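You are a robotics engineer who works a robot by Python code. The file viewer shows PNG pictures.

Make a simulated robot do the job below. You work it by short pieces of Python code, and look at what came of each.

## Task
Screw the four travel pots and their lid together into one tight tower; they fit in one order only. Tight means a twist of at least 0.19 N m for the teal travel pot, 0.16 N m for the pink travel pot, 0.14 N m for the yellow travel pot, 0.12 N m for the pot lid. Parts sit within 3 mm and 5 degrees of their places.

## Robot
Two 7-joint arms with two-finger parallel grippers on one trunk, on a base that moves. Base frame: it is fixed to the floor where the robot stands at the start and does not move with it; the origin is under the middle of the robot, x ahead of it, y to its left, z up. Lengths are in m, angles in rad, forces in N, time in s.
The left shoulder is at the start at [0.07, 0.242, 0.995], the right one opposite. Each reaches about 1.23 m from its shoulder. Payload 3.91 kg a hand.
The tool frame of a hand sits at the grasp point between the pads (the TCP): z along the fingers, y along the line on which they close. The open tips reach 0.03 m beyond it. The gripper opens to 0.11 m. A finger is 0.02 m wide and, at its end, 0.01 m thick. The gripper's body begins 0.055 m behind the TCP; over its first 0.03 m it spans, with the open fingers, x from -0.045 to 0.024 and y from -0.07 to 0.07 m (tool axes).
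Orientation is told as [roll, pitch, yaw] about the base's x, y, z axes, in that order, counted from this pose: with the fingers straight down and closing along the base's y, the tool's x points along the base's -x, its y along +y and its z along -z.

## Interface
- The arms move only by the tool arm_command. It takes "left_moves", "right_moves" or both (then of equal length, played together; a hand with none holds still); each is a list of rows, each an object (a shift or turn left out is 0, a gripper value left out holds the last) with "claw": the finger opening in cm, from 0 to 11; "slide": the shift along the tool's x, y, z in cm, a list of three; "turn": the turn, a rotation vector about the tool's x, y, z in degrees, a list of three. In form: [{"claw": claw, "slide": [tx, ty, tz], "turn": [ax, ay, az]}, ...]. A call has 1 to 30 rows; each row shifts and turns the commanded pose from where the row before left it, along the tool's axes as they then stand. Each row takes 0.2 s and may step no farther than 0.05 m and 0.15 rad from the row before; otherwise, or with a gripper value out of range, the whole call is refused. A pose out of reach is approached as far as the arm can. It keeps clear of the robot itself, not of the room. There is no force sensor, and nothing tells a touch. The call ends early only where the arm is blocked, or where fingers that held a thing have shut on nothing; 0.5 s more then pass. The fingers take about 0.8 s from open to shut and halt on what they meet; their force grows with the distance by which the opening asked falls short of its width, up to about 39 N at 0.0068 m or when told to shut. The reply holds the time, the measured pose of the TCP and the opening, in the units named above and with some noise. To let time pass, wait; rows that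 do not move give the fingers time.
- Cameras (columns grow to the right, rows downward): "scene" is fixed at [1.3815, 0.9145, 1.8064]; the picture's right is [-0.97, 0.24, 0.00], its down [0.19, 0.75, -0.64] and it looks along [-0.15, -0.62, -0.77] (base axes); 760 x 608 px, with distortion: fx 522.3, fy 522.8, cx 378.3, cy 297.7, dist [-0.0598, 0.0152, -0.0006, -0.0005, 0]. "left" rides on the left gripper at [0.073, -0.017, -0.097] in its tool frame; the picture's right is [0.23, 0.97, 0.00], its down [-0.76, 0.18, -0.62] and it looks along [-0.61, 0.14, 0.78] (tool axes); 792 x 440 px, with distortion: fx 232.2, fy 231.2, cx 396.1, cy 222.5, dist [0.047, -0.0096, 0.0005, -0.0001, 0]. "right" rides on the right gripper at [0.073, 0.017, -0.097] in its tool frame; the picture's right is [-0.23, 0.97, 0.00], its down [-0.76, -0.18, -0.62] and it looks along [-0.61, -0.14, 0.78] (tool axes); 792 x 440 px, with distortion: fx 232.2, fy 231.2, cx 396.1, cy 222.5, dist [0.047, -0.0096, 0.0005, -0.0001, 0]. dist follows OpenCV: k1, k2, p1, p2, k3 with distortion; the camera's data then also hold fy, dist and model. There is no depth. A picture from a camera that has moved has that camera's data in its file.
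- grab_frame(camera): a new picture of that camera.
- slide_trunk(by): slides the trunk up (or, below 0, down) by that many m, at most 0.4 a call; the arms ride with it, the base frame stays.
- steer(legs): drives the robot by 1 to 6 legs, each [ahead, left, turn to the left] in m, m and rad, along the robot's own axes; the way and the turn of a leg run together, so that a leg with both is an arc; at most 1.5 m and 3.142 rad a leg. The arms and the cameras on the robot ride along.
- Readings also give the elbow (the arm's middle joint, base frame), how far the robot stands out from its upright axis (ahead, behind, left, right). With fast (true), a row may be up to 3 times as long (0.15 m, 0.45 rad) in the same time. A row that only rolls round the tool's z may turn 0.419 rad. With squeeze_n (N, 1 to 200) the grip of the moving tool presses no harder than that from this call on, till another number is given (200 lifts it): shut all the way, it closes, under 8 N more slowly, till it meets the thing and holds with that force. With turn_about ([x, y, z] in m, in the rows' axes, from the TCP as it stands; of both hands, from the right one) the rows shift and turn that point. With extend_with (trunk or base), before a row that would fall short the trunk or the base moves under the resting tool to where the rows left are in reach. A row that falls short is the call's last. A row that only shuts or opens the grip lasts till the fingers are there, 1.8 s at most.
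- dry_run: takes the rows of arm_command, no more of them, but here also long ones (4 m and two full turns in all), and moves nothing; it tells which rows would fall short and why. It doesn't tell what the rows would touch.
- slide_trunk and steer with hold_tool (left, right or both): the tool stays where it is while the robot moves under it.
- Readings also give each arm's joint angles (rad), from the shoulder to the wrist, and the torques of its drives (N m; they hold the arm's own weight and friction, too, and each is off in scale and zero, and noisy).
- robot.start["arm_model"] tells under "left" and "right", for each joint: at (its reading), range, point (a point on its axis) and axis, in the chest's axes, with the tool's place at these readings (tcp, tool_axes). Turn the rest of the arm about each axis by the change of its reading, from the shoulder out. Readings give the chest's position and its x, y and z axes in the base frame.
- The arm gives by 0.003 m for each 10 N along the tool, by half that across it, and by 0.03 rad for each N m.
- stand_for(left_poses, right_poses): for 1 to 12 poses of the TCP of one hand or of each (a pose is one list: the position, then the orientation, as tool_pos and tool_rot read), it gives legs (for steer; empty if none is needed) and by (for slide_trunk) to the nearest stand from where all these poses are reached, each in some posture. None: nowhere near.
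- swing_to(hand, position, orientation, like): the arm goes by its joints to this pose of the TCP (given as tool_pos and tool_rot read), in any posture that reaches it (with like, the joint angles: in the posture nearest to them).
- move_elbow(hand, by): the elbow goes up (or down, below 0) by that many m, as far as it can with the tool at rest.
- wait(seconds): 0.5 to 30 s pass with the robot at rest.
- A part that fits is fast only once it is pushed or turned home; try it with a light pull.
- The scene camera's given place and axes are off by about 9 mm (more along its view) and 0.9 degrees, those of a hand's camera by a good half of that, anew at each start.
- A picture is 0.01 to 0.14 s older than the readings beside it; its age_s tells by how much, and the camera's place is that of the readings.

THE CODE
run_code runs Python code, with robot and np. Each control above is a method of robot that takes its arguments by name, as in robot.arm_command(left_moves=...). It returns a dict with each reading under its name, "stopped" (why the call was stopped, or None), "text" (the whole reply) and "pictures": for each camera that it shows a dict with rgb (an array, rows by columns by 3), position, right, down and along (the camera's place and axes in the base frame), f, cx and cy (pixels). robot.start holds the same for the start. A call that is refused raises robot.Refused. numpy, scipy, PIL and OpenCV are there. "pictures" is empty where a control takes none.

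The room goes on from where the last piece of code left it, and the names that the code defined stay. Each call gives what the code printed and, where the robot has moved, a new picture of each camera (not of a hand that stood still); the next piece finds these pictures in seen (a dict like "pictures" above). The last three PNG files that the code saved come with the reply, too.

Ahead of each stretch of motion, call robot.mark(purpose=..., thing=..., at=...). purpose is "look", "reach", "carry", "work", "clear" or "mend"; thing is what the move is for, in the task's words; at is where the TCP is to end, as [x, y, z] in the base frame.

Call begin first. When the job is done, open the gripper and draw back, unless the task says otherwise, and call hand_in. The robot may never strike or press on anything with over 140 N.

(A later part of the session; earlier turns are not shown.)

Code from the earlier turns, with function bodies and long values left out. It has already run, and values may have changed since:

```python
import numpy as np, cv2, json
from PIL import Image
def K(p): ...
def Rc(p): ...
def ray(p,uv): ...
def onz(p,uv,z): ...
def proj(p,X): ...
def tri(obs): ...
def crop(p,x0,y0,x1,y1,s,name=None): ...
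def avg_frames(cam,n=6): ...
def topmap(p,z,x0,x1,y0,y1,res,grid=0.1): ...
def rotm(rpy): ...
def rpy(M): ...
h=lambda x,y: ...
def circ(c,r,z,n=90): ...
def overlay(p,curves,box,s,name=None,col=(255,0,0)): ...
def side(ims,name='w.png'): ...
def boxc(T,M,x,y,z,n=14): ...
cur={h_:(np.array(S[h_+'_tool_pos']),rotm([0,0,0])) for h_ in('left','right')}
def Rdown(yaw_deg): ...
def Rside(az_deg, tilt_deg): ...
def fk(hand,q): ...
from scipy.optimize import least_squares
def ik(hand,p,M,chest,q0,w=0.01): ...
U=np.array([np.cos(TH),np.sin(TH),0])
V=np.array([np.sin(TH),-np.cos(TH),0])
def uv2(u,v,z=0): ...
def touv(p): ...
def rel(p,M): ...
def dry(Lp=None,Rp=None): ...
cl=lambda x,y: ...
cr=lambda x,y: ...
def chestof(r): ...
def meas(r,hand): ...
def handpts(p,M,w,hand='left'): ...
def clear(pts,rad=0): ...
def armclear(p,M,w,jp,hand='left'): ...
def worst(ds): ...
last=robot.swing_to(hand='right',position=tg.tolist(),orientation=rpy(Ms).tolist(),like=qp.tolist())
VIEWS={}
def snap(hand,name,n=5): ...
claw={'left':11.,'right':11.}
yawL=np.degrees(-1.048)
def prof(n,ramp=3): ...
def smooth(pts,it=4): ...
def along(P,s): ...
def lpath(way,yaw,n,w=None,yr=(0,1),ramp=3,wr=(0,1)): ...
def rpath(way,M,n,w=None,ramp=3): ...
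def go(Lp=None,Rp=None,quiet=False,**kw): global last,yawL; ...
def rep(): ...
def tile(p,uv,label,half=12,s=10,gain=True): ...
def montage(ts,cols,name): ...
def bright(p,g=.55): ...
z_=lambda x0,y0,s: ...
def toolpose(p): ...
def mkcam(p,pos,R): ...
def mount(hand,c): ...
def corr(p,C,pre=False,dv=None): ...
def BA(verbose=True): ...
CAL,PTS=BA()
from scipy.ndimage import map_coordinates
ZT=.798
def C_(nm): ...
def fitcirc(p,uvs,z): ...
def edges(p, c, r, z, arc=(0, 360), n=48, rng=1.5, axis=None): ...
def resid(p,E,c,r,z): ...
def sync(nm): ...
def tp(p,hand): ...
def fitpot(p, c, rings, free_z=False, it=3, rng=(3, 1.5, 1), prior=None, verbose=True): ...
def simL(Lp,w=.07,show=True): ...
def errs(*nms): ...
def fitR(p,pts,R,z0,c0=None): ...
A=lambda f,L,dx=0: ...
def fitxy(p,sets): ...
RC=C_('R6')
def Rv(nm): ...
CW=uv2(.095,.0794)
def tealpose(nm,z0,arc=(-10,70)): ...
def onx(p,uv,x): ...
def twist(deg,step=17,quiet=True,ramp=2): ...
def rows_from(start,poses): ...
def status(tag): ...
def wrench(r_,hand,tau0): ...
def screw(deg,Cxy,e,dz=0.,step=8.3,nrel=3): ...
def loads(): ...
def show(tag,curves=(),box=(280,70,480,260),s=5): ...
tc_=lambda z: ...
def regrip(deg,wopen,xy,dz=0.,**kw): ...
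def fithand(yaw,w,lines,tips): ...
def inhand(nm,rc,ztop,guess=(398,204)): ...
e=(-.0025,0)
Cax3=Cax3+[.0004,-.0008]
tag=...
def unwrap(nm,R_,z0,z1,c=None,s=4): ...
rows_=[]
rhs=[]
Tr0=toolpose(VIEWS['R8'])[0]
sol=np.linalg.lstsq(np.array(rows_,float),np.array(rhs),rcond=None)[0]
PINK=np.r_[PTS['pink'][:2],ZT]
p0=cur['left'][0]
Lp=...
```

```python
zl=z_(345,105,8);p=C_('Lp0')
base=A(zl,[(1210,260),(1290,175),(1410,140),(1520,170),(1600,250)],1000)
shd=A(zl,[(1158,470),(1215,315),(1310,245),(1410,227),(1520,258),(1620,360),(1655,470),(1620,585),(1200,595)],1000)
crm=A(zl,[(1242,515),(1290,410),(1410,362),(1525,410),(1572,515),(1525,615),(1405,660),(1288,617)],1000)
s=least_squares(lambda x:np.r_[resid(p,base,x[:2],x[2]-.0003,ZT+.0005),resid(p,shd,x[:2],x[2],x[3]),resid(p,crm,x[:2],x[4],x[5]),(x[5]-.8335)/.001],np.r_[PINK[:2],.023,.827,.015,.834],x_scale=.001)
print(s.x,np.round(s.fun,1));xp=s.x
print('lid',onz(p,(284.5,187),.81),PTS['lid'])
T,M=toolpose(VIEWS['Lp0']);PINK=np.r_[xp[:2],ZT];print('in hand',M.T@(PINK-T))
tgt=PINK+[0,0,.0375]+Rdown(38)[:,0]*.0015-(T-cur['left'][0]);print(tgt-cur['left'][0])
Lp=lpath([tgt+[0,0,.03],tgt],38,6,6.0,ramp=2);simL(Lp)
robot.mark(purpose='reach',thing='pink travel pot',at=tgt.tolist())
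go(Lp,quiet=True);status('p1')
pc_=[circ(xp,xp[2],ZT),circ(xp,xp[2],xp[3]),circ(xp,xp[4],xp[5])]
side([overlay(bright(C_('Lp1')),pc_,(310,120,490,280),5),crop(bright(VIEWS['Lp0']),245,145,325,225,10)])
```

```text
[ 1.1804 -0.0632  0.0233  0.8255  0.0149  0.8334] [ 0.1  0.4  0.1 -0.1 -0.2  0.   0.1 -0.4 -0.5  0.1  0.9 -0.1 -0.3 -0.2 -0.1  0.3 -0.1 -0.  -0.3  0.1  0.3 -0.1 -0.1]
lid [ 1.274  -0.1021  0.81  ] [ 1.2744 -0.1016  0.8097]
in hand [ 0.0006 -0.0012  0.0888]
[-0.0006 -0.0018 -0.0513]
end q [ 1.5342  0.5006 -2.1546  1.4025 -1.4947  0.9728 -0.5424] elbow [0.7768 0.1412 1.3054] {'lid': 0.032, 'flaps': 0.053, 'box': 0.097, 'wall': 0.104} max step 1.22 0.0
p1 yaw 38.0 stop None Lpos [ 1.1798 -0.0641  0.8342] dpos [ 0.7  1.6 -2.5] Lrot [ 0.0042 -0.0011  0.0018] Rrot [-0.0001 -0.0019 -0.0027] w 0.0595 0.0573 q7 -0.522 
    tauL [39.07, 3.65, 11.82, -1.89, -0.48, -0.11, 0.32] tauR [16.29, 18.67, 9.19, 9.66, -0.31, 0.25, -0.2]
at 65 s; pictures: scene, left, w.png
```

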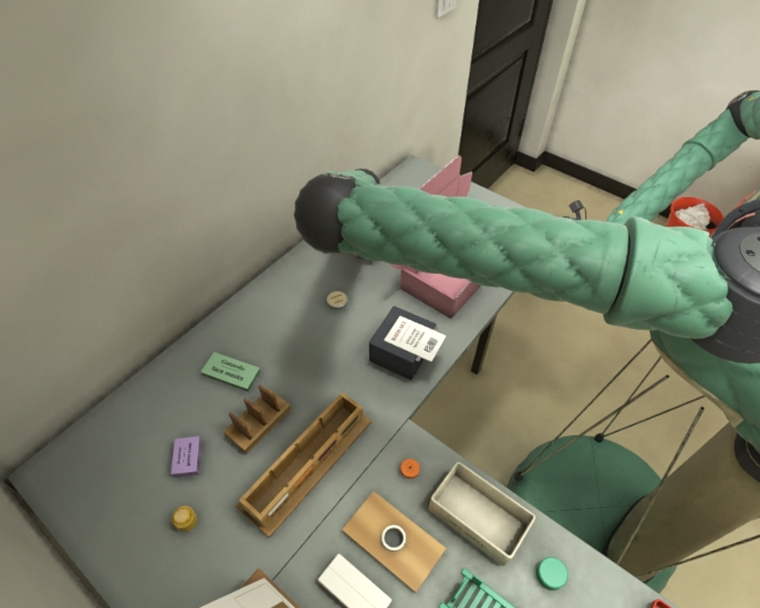

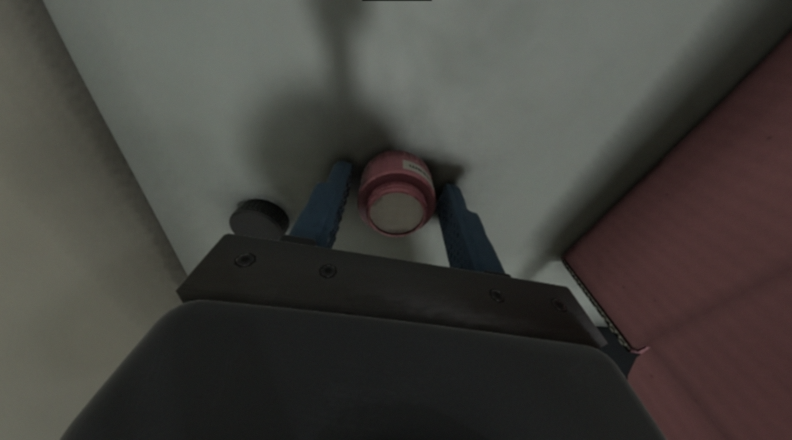

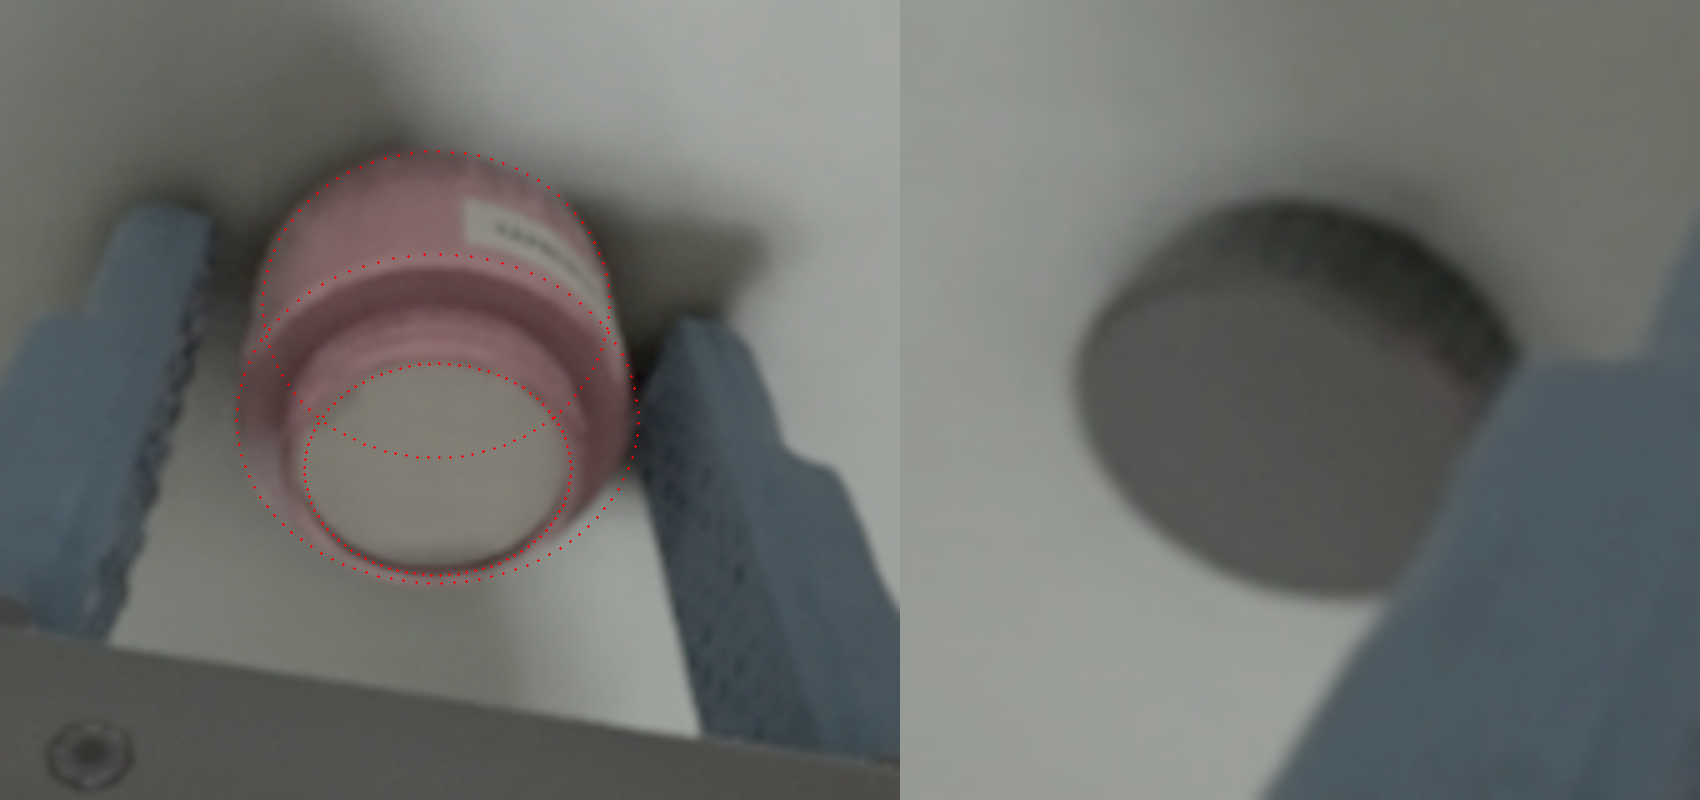

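```python
go([cur['left']+(0.,)],quiet=True);status('p2')
assert .043<last['left_grip_width']<.048
tgt=np.array([.7117,-.0366,.916])
Lp=lpath([PINK+[0,0,.2],uv2(.4436,.39,1.18),uv2(.30,.23,1.21),uv2(.11,.08,1.16),tgt+[0,0,.08],tgt],192,30,yr=(.25,.97));simL(Lp,.046)
t_=dry(Lp);print(t_);assert t_.startswith('every')
robot.mark(purpose='carry',thing='pink travel pot',at=tgt.tolist())
go(Lp,quiet=True);status('p3');print(touv(last['left_elbow']))
pk=lambda z:[circ(CW,.0257,.8577),circ(CW,.023,z),circ(CW,.023,z+.0275)]
show('p3',pk(.877),(250,0,470,220),4)
```

```text
p2 yaw 38.0 stop None Lpos [ 1.1796 -0.0625  0.8355] dpos [ 0.5  3.1 -1.3] Lrot [0.0063 0.0025 0.0002] Rrot [ 0.     -0.0019 -0.0026] w 0.0453 0.0573 q7 -0.525 
    tauL [39.04, 3.76, 12.04, -2.3, -0.42, -0.12, 0.32] tauR [16.85, 21.55, 8.35, 9.9, -0.38, 0.18, -0.32]
end q [ 1.6041  0.0287 -2.0705  1.7294 -1.6196  1.073   2.962 ] elbow [0.5223 0.16   1.3459] {'lid': 0.033, 'flaps': 0.057, 'box': 0.098, 'wall': 0.102} max step 3.65 7.86
every row is in reach
p3 yaw 192.0 stop None Lpos [ 0.7118 -0.0356  0.9138] dpos [ 0.1  1.  -2.2] Lrot [ 0.0039 -0.     -0.0023] Rrot [ 0.0004 -0.0019 -0.0024] w 0.0453 0.0573 q7 2.939 
    tauL [33.85, 8.54, 9.28, -3.93, -0.44, -0.16, 0.27] tauR [17.14, 20.69, 9.23, 9.24, -0.8, -0.17, -0.19]
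[0.4307 0.1121 1.4771]
at 73 s; pictures: scene, left, v_p3.png
```

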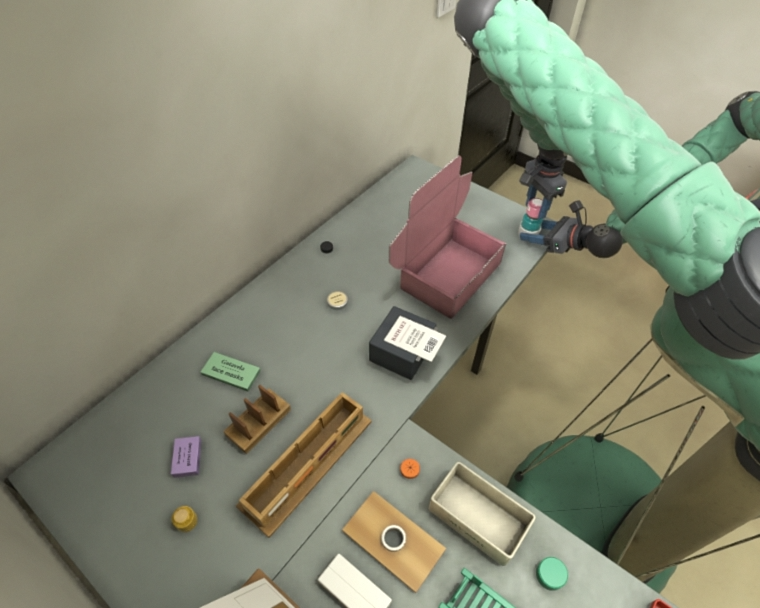

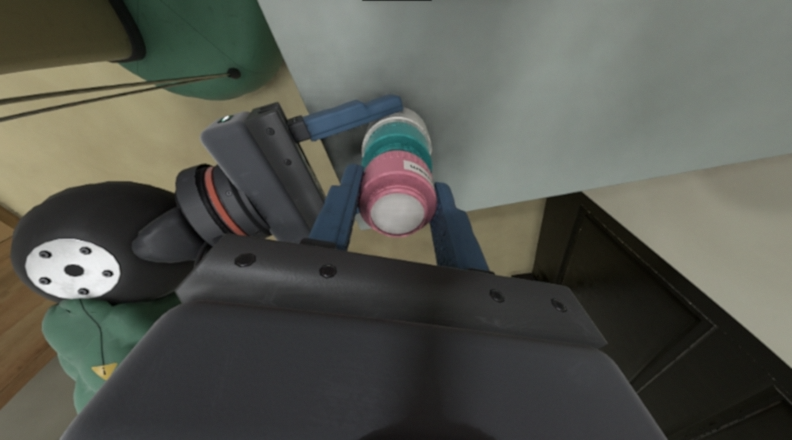

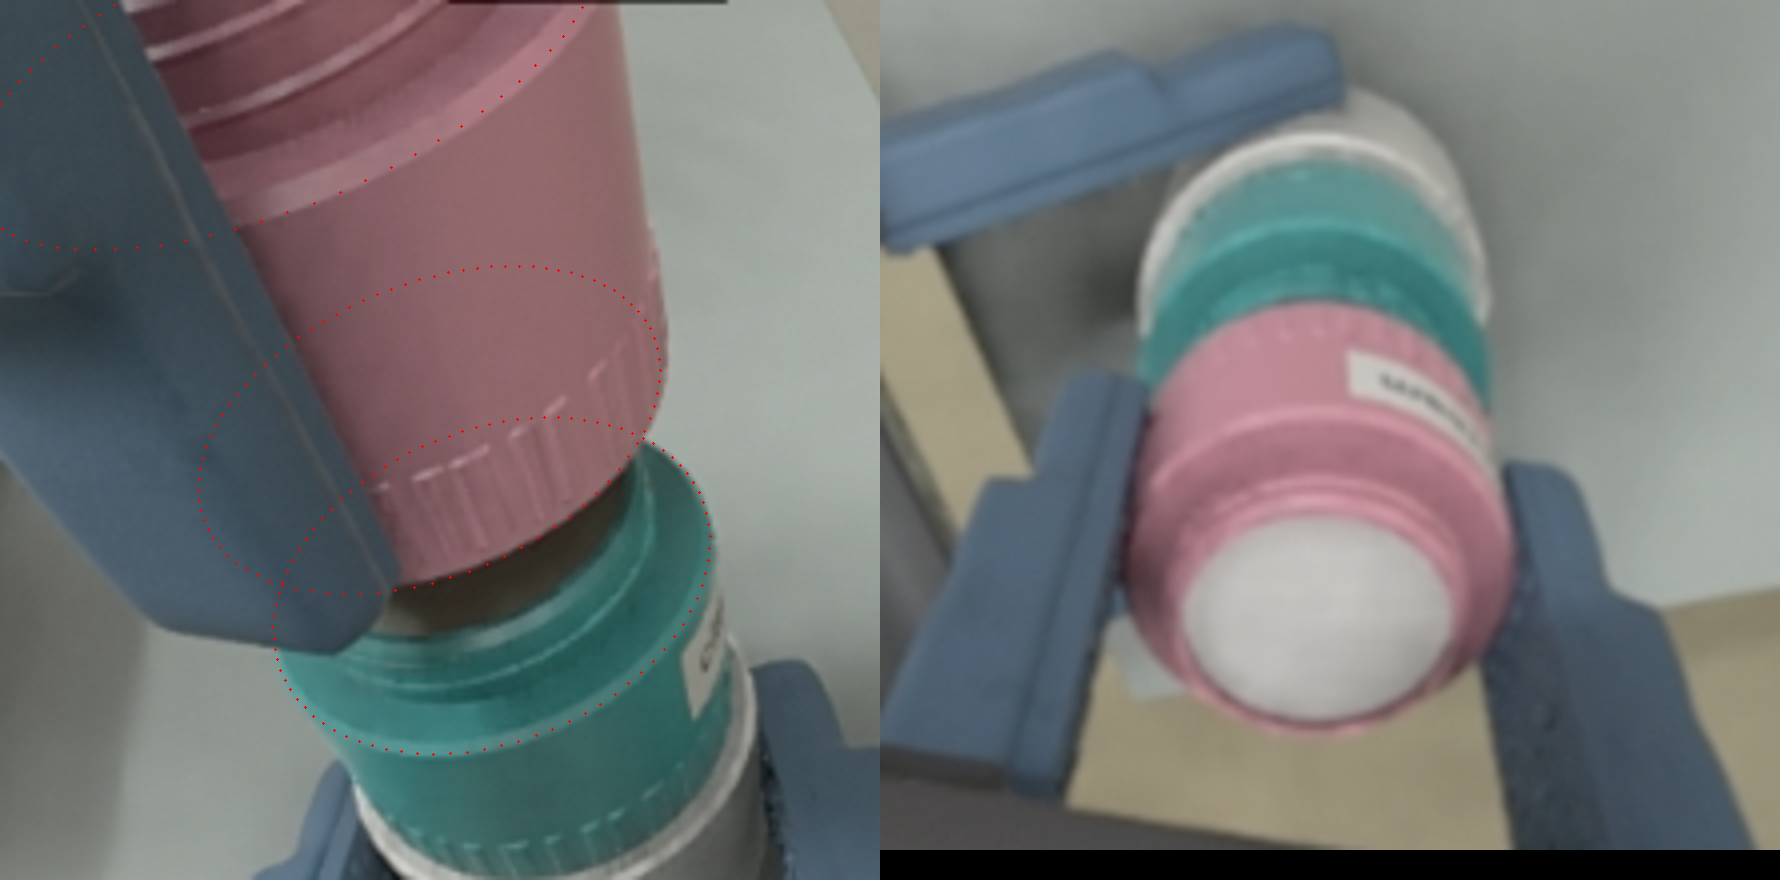

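```python
x=fitpot(Rv('Rp3'),CW,[(.023,.877,(-15,70)),(.023,.9045,(-15,40))],free_z=True,rng=(2,1.5,1));print('R pink off',(touv([x[0],x[1],0])-touv(CW))[:2]*1e3,.877+x[2])
x=fitpot(Rv('Rp3'),CW,[(.0257,.8577,(-70,110))],free_z=False,rng=(2,1.5,1));print('R teal off',(touv([x[0],x[1],0])-touv(CW))[:2]*1e3)
pl=C_('Lp3');T,M=toolpose(VIEWS['Lp3']);z5=z_(310,90,5)
def manual(p,pts,R_,z,c0):
    s=least_squares(lambda x:resid(p,pts,x,R_,z),np.array(c0[:2]),x_scale=.001);return np.r_[s.x,0],np.abs(s.fun).max().round(2)
a,e1=manual(pl,A(z5,[(1138,300),(1165,205),(1230,148),(1315,128),(1400,150),(1465,210),(1494,300)],880),.029,.829,T)
b_,e2=manual(pl,A(z5,[(1138,380),(1170,290),(1240,235),(1318,218),(1400,240),(1465,300),(1493,390)],880),.0257,.8577,T)
c,e3=manual(pl,A(z5,[(1124,560),(1160,470),(1240,415),(1320,402),(1410,422),(1485,480),(1517,560)],880),.023,T[2]-.0095,T)
d,e4=manual(pl,A(z5,[(1170,375),(1240,320),(1318,302),(1400,322),(1465,378)],880),.0232,T[2]-.037,T)
f=fitpot(pl,T,[(.0149,T[2]-.0012,(0,360))])
print('white',touv(a),e1,'teal',touv(b_),e2,'pink sh',touv(c),e3,'pink base',touv(d),e4,'cream',touv(f),'TCP',touv(T))
```

```text
fit [ 0.7158 -0.0359 -0.0005] n [48, 48] med 0.1 bias [0.01, 0.01]
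R pink off [-0.7552  1.1262] 0.8765498687309784
fit [ 0.7154 -0.0343  0.    ] n [43] med 0.11 bias [0.06]
R teal off [-0.1356 -0.4057]
fit [ 0.7115 -0.0357 -0.    ] n [39] med 0.13 bias [0.11]
white [0.0922 0.0776 0.    ] 0.83 teal [0.0914 0.0775 0.    ] 0.74 pink sh [0.0902 0.0778 0.    ] 0.35 pink base [0.09   0.0774 0.    ] 0.22 cream [ 0.0909  0.0777 -0.    ] TCP [0.0912 0.0778 0.9138]
at 73 s; pictures: none, as the robot has not moved
```

```python
d=.0008*U-.0005*V;p0=cur['left'][0]
Lp=lpath([p0+d+[0,0,-.005],p0+d+[0,0,-.0167]],yawL,5,ramp=2)
robot.mark(purpose='carry',thing='pink travel pot',at=Lp[-1][0].tolist())
go(Lp,quiet=True);status('p4');loads()
def rpose(nm,R_,z0,hb,arc=(-15,70),arc2=None):
    x=fitpot(Rv(nm),CW,[(R_,z0,arc),(R_,z0+hb,arc2 or arc)],free_z=True,rng=(3,1.5,1),verbose=False);print(nm,'off',np.round((touv([x[0],x[1],0])-touv(CW))[:2]*1e3,2),'base z',round(z0+x[2],4))
rpose('Rp4',.023,.8623,.0275)
show('p4',pk(.8623),(250,0,470,220),4)
```

```text
p4 yaw 192.0 stop None Lpos [ 0.7117 -0.0352  0.9   ] dpos [-0.3  0.5  0.7] Lrot [ 0.0023 -0.0007 -0.0025] Rrot [ 0.0001 -0.003  -0.002 ] w 0.0453 0.0573 q7 2.96 
    tauL [31.73, 6.82, 8.62, -4.03, -0.57, -0.63, 0.32] tauR [18.28, 21.4, 9.22, 11.5, -0.57, 0.05, -0.15]
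    right exerts [ 2.02 -1.11  0.33  0.19  0.06 -0.03]
Rp4 off [-0.03  1.01] base z 0.8624
at 75 s; pictures: scene, left, v_p4.png
```

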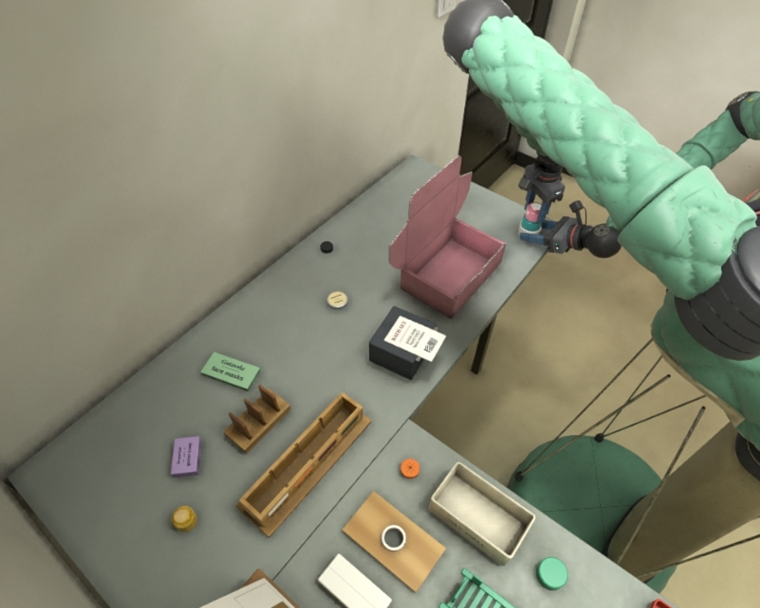

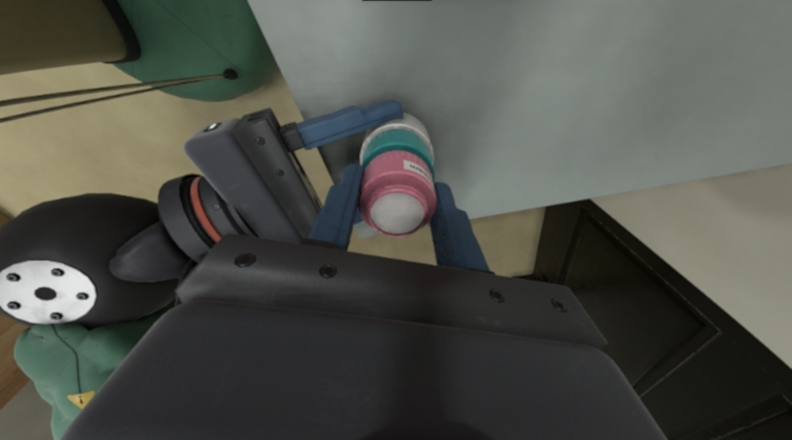

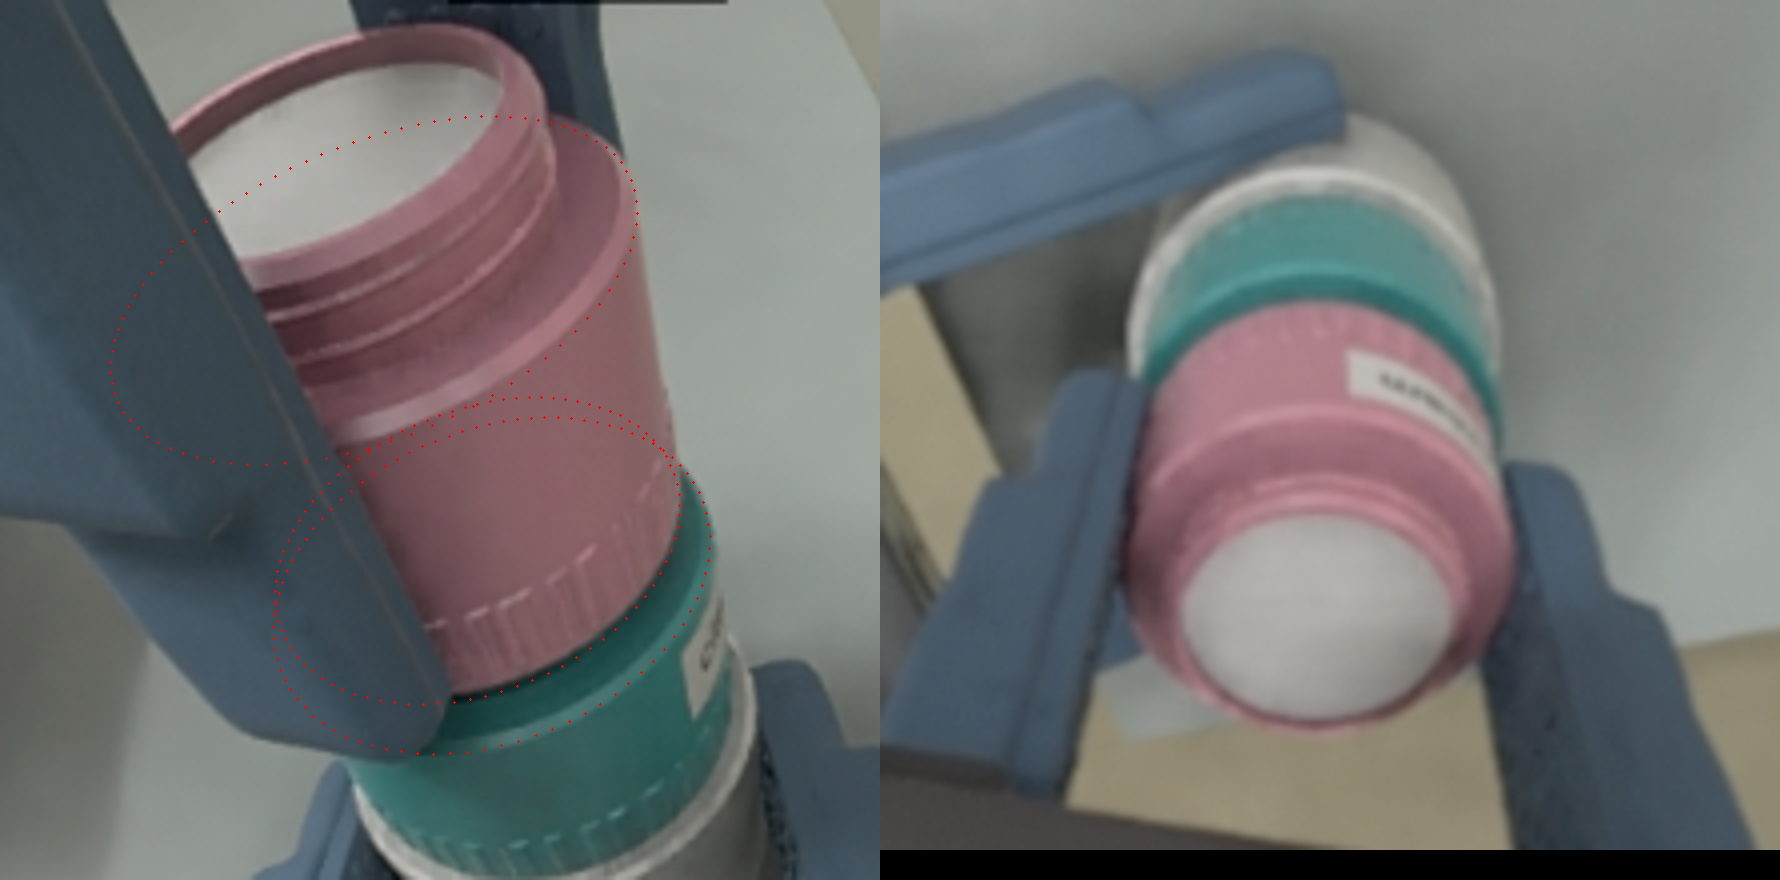

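```python
robot.mark(purpose='work',thing='pink travel pot',at=cur['left'][0].tolist())
twist(215);status('p5');loads();rpose('Rp5',.023,.861,.0275,(-40,70))
show('p5',pk(.861),(250,0,470,220),4)
```

```text
p5 yaw -23.0 stop None Lpos [ 0.7137 -0.0346  0.8976] dpos [ 1.7  1.2 -1.7] Lrot [ 0.0023 -0.004  -0.0013] Rrot [-0.0011 -0.002  -0.0036] w 0.0453 0.0573 q7 -0.761 
    tauL [33.6, 4.61, 11.6, -1.47, -0.33, -0.09, 0.26] tauR [18.54, 19.46, 7.9, 10.75, -0.7, 0.28, -0.38]
    right exerts [ 4.14 -0.82 -1.95 -0.13  0.11 -0.02]
Rp5 off [-0.    1.01] base z 0.8605
at 78 s; pictures: scene, left, v_p5.png
```

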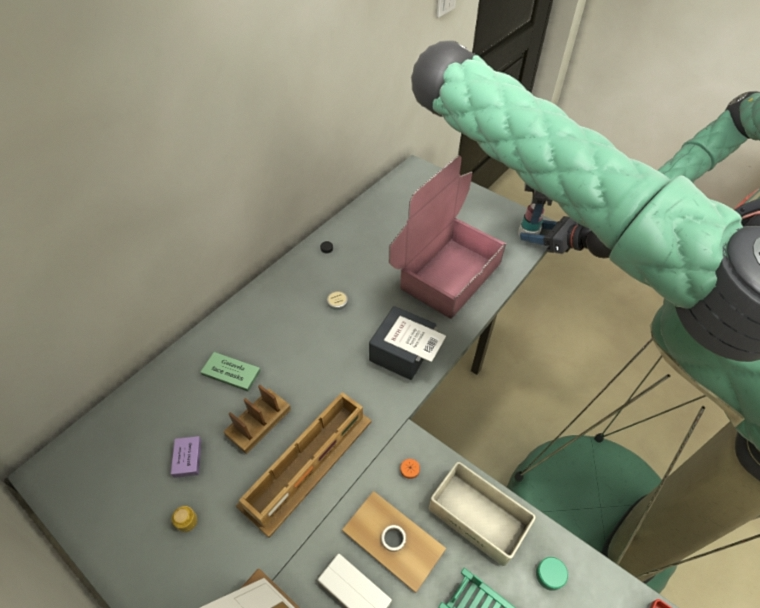

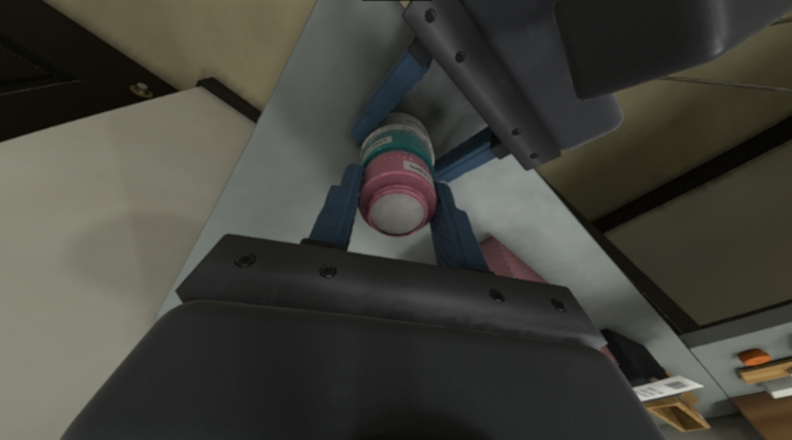

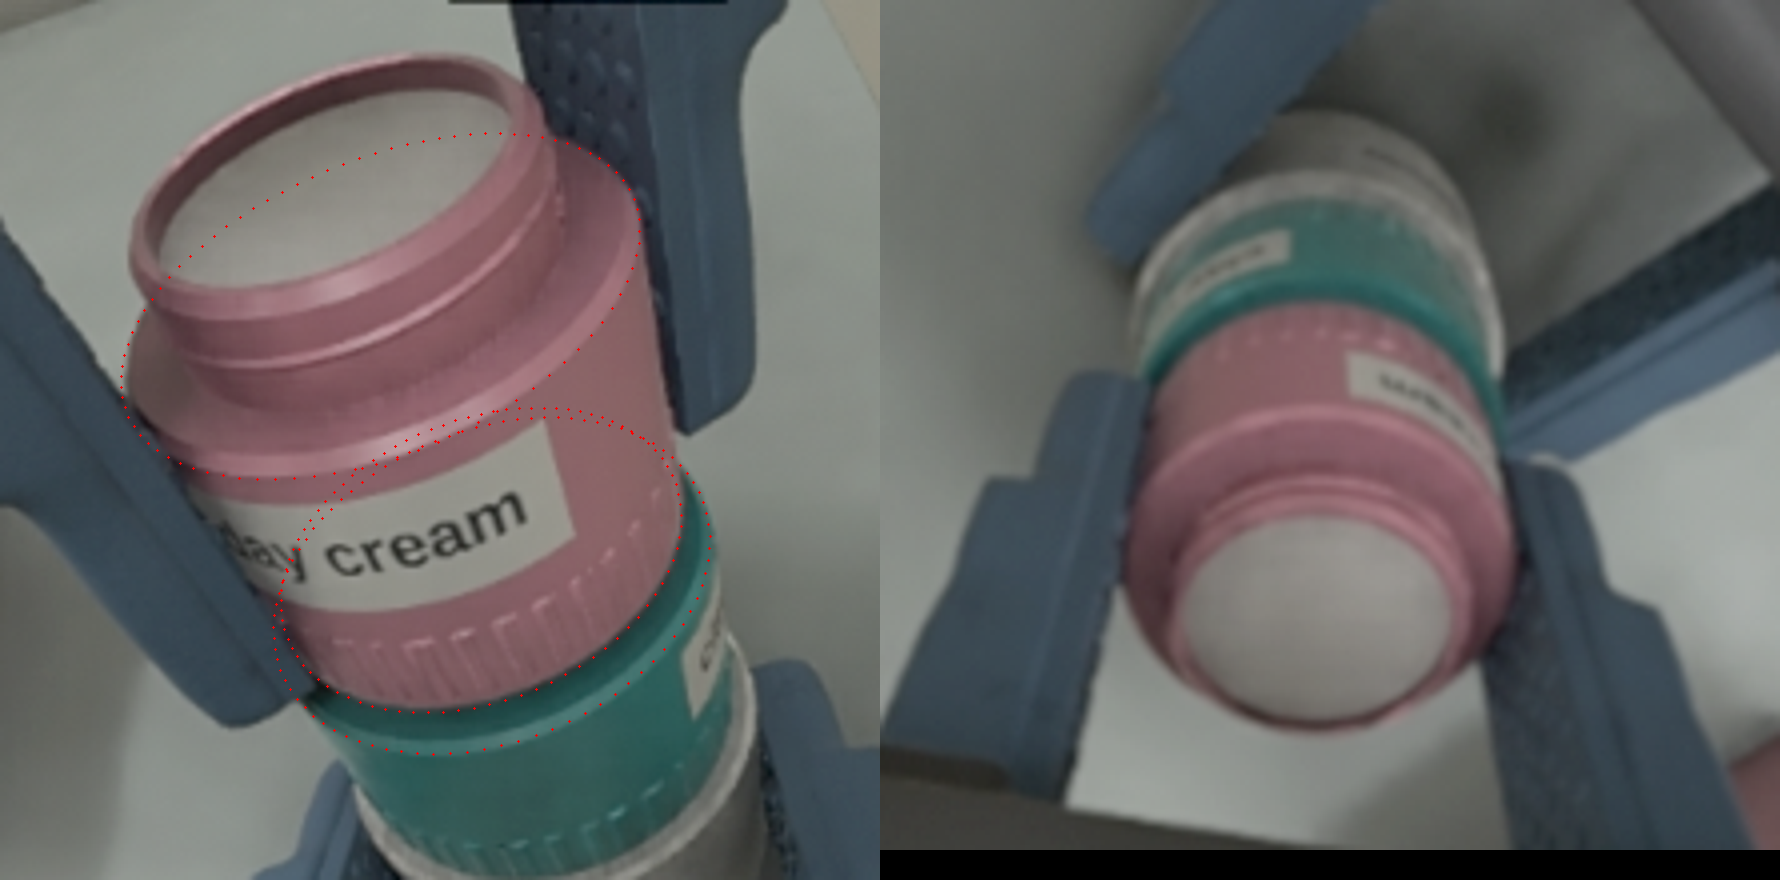

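```python
def twist2(deg,d=(0,0,0),step=17):
    p=cur['left'][0]+np.array(d);n=max(2,int(np.ceil((deg-8)/step)));v=np.ones(n);v[-1]=.45;s=np.cumsum(v)/v.sum()
    return go([(p,Rdown(yawL-8))]+[(p,Rdown(yawL-8-(deg-8)*a)) for a in s],quiet=True)
twist2(122,(.0006,0,-.0012));status('p6');loads()
if abs(last['left_joint torques'][6]-.30)<.15:
    regrip(255,5.6,cur['left'][0][:2]+[-.0002,.0004]);status('p7');loads();rpose('Rp7',.023,.86,.0275,(-60,20));show('p7',pk(.86),(250,0,470,220),4)
else: show('p6',pk(.86),(250,0,470,220),4)
```

```text
p6 yaw -145.0 stop None Lpos [ 0.7121 -0.0357  0.8964] dpos [-0.5  0.  -1.7] Lrot [-0.0001 -0.0019 -0.0004] Rrot [-0.0009 -0.0029 -0.0027] w 0.0453 0.0573 q7 -2.889 
    tauL [34.52, 5.49, 11.82, -1.94, -0.61, 0.14, 0.65] tauR [18.1, 23.28, 8.21, 11.56, -0.5, -0.34, -0.45]
    right exerts [-1.85 -0.48  1.58  0.11  0.27  0.17]
at 80 s; pictures: scene, left, v_p6.png
```

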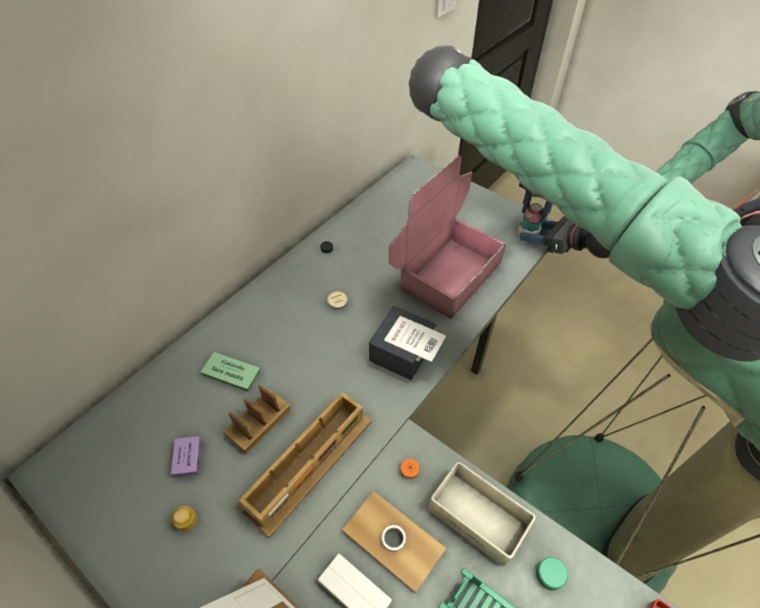

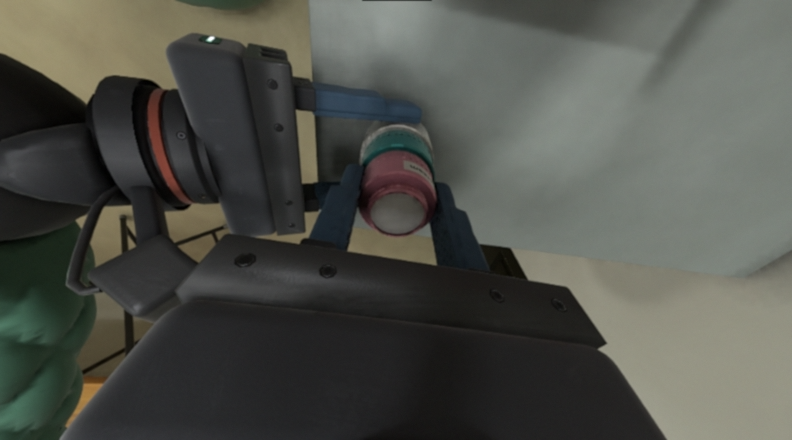

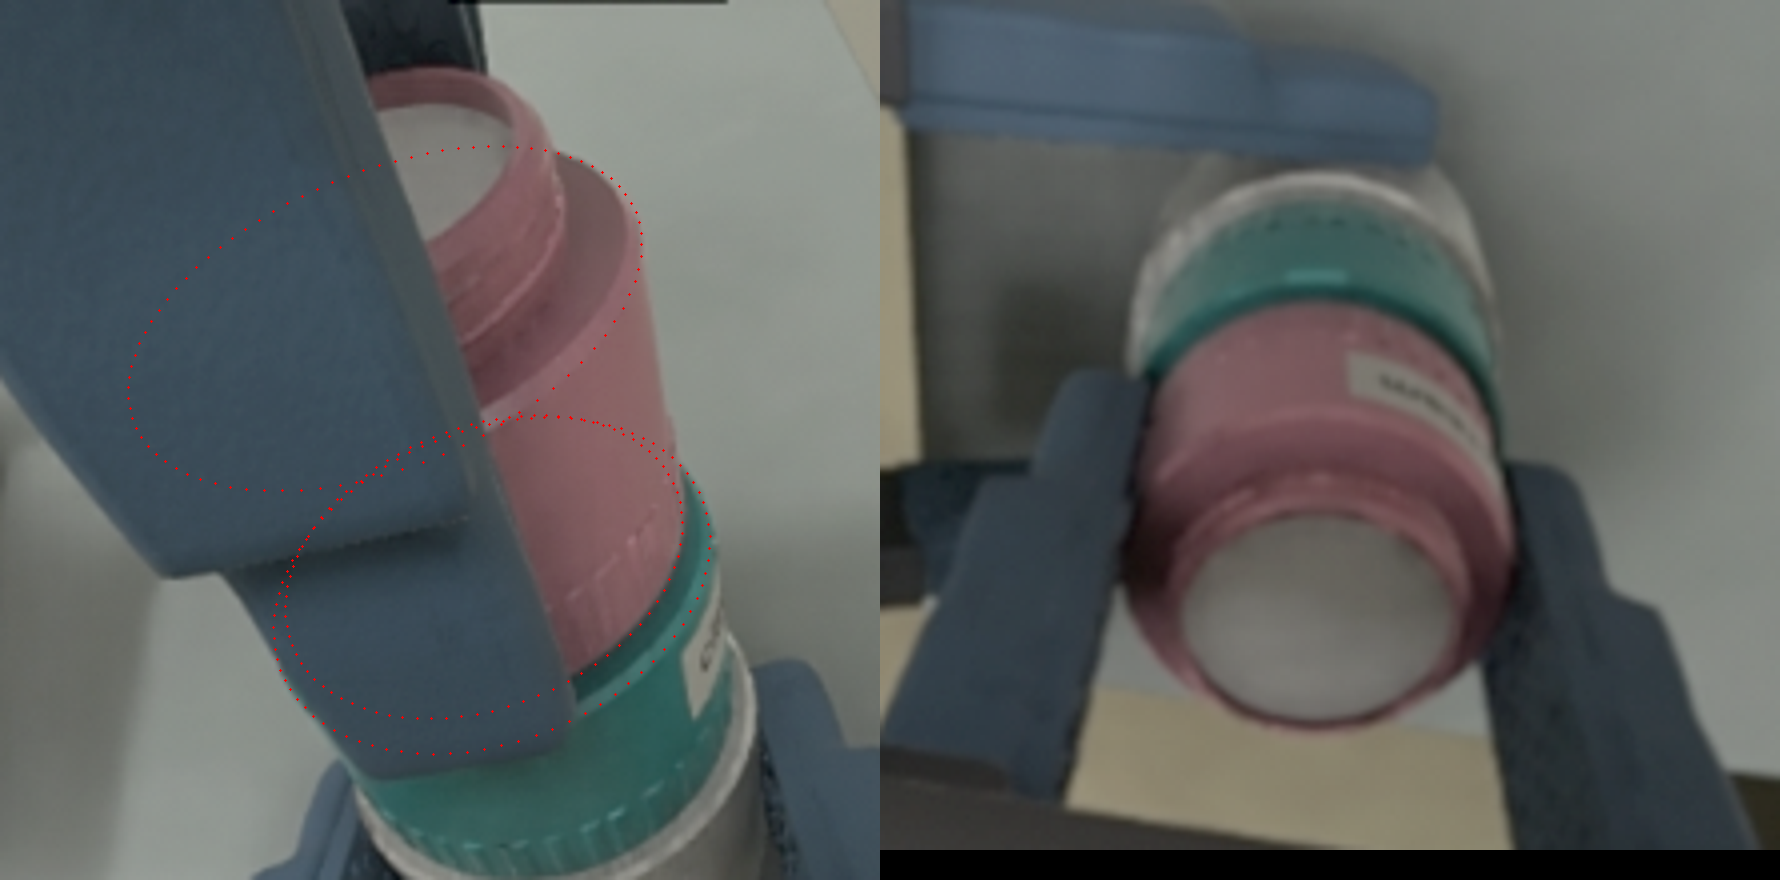

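```python
regrip(255,5.6,cur['left'][0][:2]+[-.0002,.0004]);status('p7');loads();rpose('Rp7',.023,.86,.0275,(-60,20));show('p7',pk(.86),(250,0,470,220),4)
for nm in('Lp6','Lp7'): print(inhand(nm,.0149,-.0012,(397,213.5)))
```

```text
p7 yaw 110.0 stop None Lpos [ 0.7127 -0.0349  0.8981] dpos [0.3 0.4 0. ] Lrot [0.0031 0.0027 0.0013] Rrot [-0.0013 -0.0014 -0.0011] w 0.0453 0.0573 q7 1.555 
    tauL [33.6, 5.09, 10.26, -0.99, -0.38, 0.55, 0.35] tauR [16.01, 21.74, 8.29, 10.54, -0.31, -0.3, -0.15]
    right exerts [ 0.9  -0.33 -1.5  -0.02  0.04 -0.33]
Rp7 off [0.24 0.96] base z 0.8595
[-0.4569  0.1417]
[-1.1547  0.0344]
at 85 s; pictures: scene, left, v_p7.png
```

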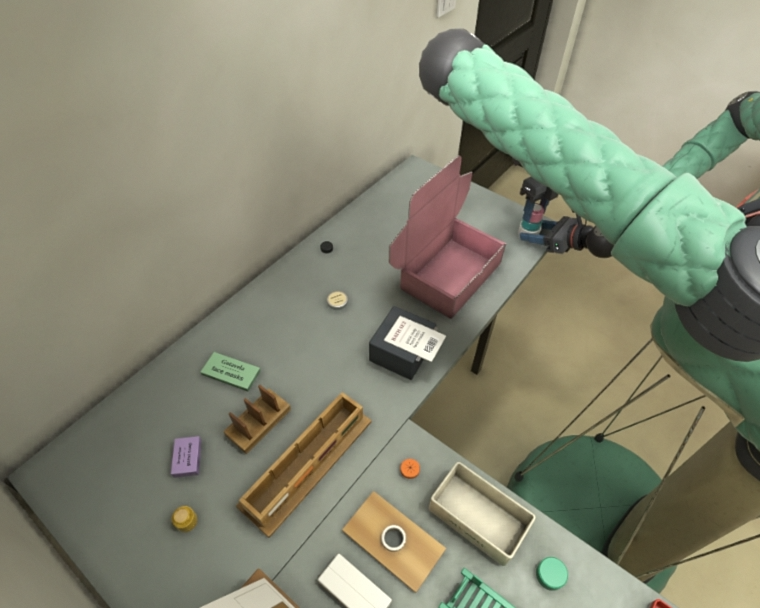

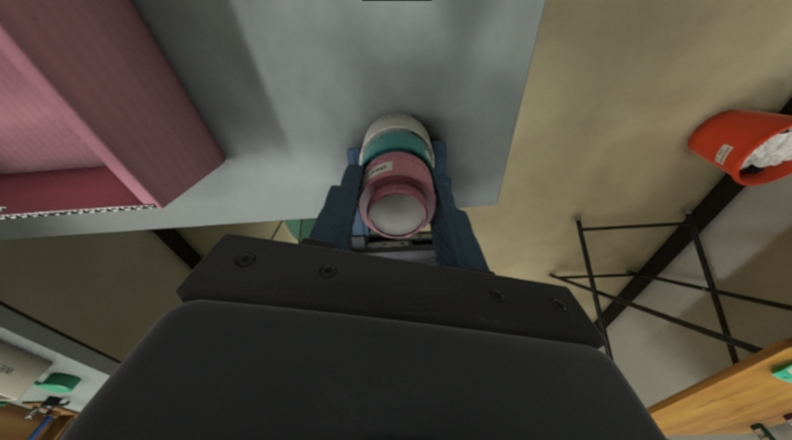

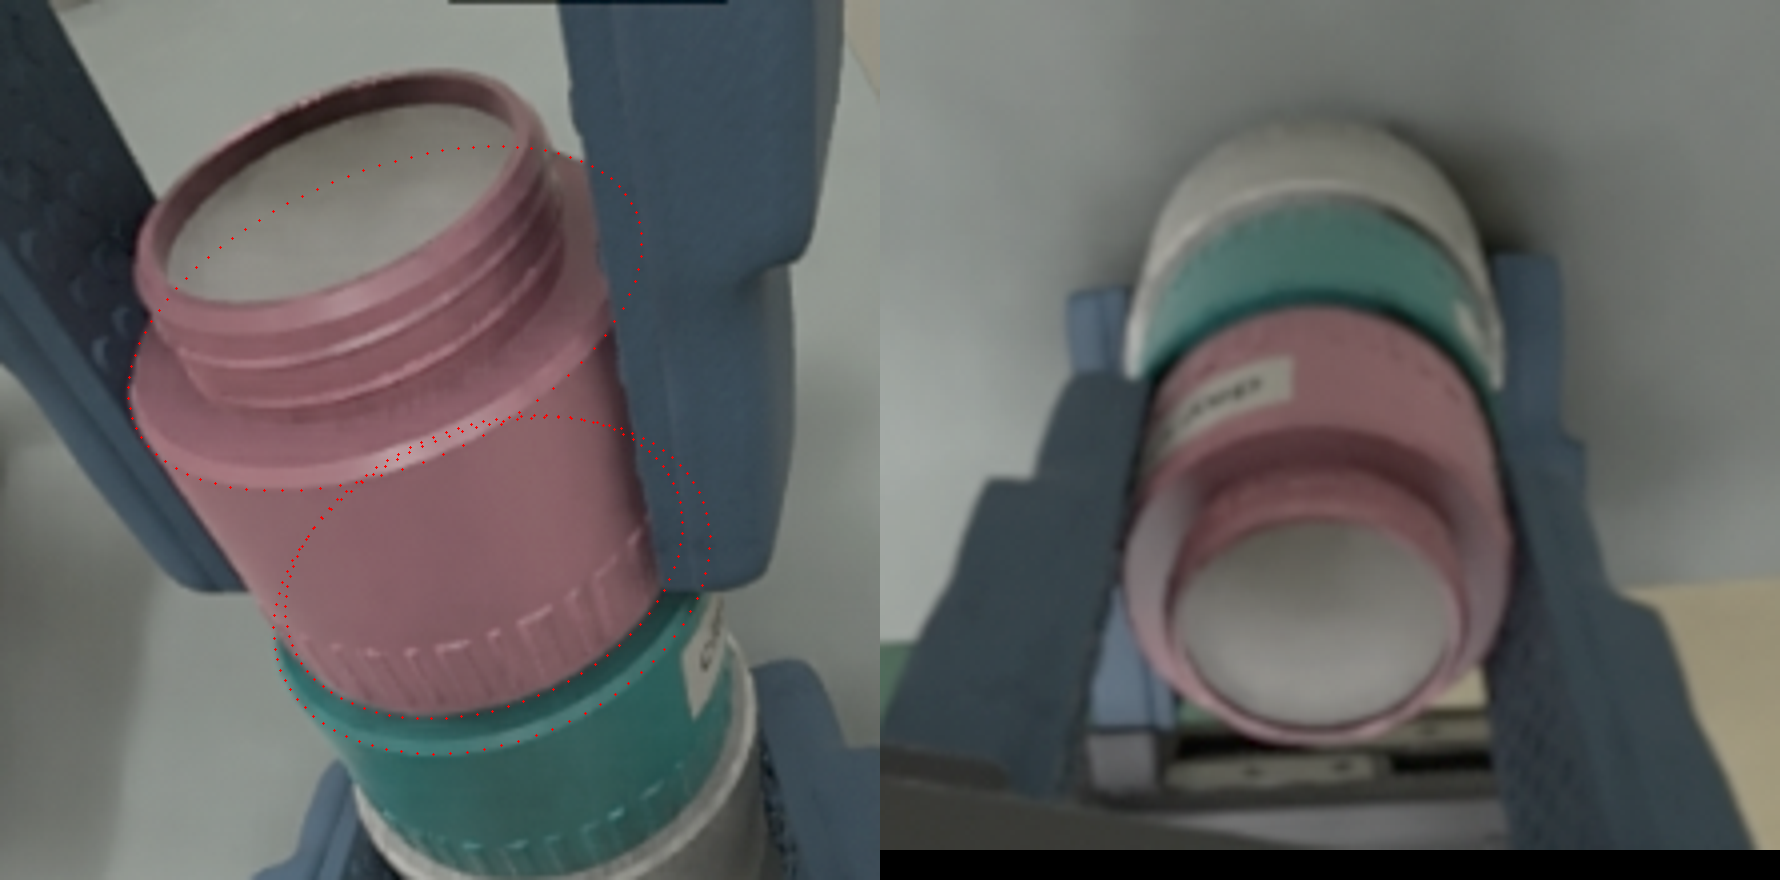

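```python
def lab_edge(nm,R_,zt,ex=-.001):
    cam=mkcam(VIEWS[nm],*mount('left',CAL['left']));t=np.arange(-70,45,.5);I=0
    for dz_ in(-.0045,0,.0045):
        uv=proj(cam,np.stack([ex+R_*np.cos(np.radians(t)),R_*np.sin(np.radians(t)),np.full(len(t),zt+dz_)],1))
        I=I+np.stack([map_coordinates(cam['rgb'][...,k].astype(float),[uv[:,1],uv[:,0]],order=1) for k in range(3)],1)
    sat=I.min(1)/I.max(1);g=np.abs(sat[12:]-sat[:-12]);j=g.argmax();return t[j+6],round(g[j],2)
print([lab_edge(n,.023,.02) for n in('Lp4','Lp5','Lp6','Lp7')])
a0=lab_edge('Lp7',.023,.02)[0]
for i,deg in enumerate((135,40,40,38)):
    twist2(deg,(0,0,-.0012 if i==0 else -.0001),step=15 if i==0 else 10);tag='p%d'%(8+i);status(tag);loads()
    a=lab_edge('L'+tag,.023,.02);print('label',a)
    if abs(a[0]-a0)>7 or last['stopped']: break
show(tag,pk(.8587),(250,0,470,220),4)
```

```text
[(np.float64(-4.0), np.float64(0.23)), (np.float64(-4.0), np.float64(0.2)), (np.float64(-4.5), np.float64(0.15)), (np.float64(-19.5), np.float64(0.14))]
p8 yaw -25.0 stop None Lpos [ 0.7126 -0.0332  0.8945] dpos [ 0.2  2.1 -2.4] Lrot [-0.0002 -0.0015  0.0019] Rrot [-0.0004 -0.0017 -0.0028] w 0.0453 0.0573 q7 -0.794 
    tauL [33.86, 5.38, 11.23, -2.09, -0.54, -0.1, 0.46] tauR [17.0, 21.12, 8.88, 10.38, -0.53, 0.03, -0.2]
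    right exerts [ 2.49 -1.54 -1.7   0.   -0.   -0.06]
label (np.float64(-19.5), np.float64(0.16))
p9 yaw -65.0 stop None Lpos [ 0.7126 -0.0346  0.8959] dpos [ 0.2  0.7 -0.9] Lrot [0.0018 0.0003 0.0015] Rrot [-0.0007 -0.0017 -0.0026] w 0.0453 0.0573 q7 -1.494 
    tauL [34.17, 5.71, 10.68, -0.97, -0.27, 0.24, 0.26] tauR [17.56, 20.65, 7.06, 9.73, -0.63, -0.34, -0.07]
    right exerts [ 1.86 -0.66 -2.56 -0.29 -0.2  -0.38]
label (np.float64(-19.0), np.float64(0.18))
p10 yaw -105.0 stop None Lpos [ 0.7127 -0.0355  0.8946] dpos [ 0.3 -0.2 -2.1] Lrot [0.0032 0.0014 0.0088] Rrot [-0.0033  0.0002 -0.0097] w 0.0454 0.0573 q7 -2.185 
    tauL [34.82, 5.37, 11.31, 0.03, -0.43, 0.48, 0.1] tauR [18.8, 23.21, 9.29, 10.69, -0.55, -0.19, -0.24]
    right exerts [-0.08 -2.74  0.65  0.23  0.07  0.24]
label (np.float64(-29.5), np.float64(0.19))
at 90 s; pictures: scene, left, v_p10.png
```

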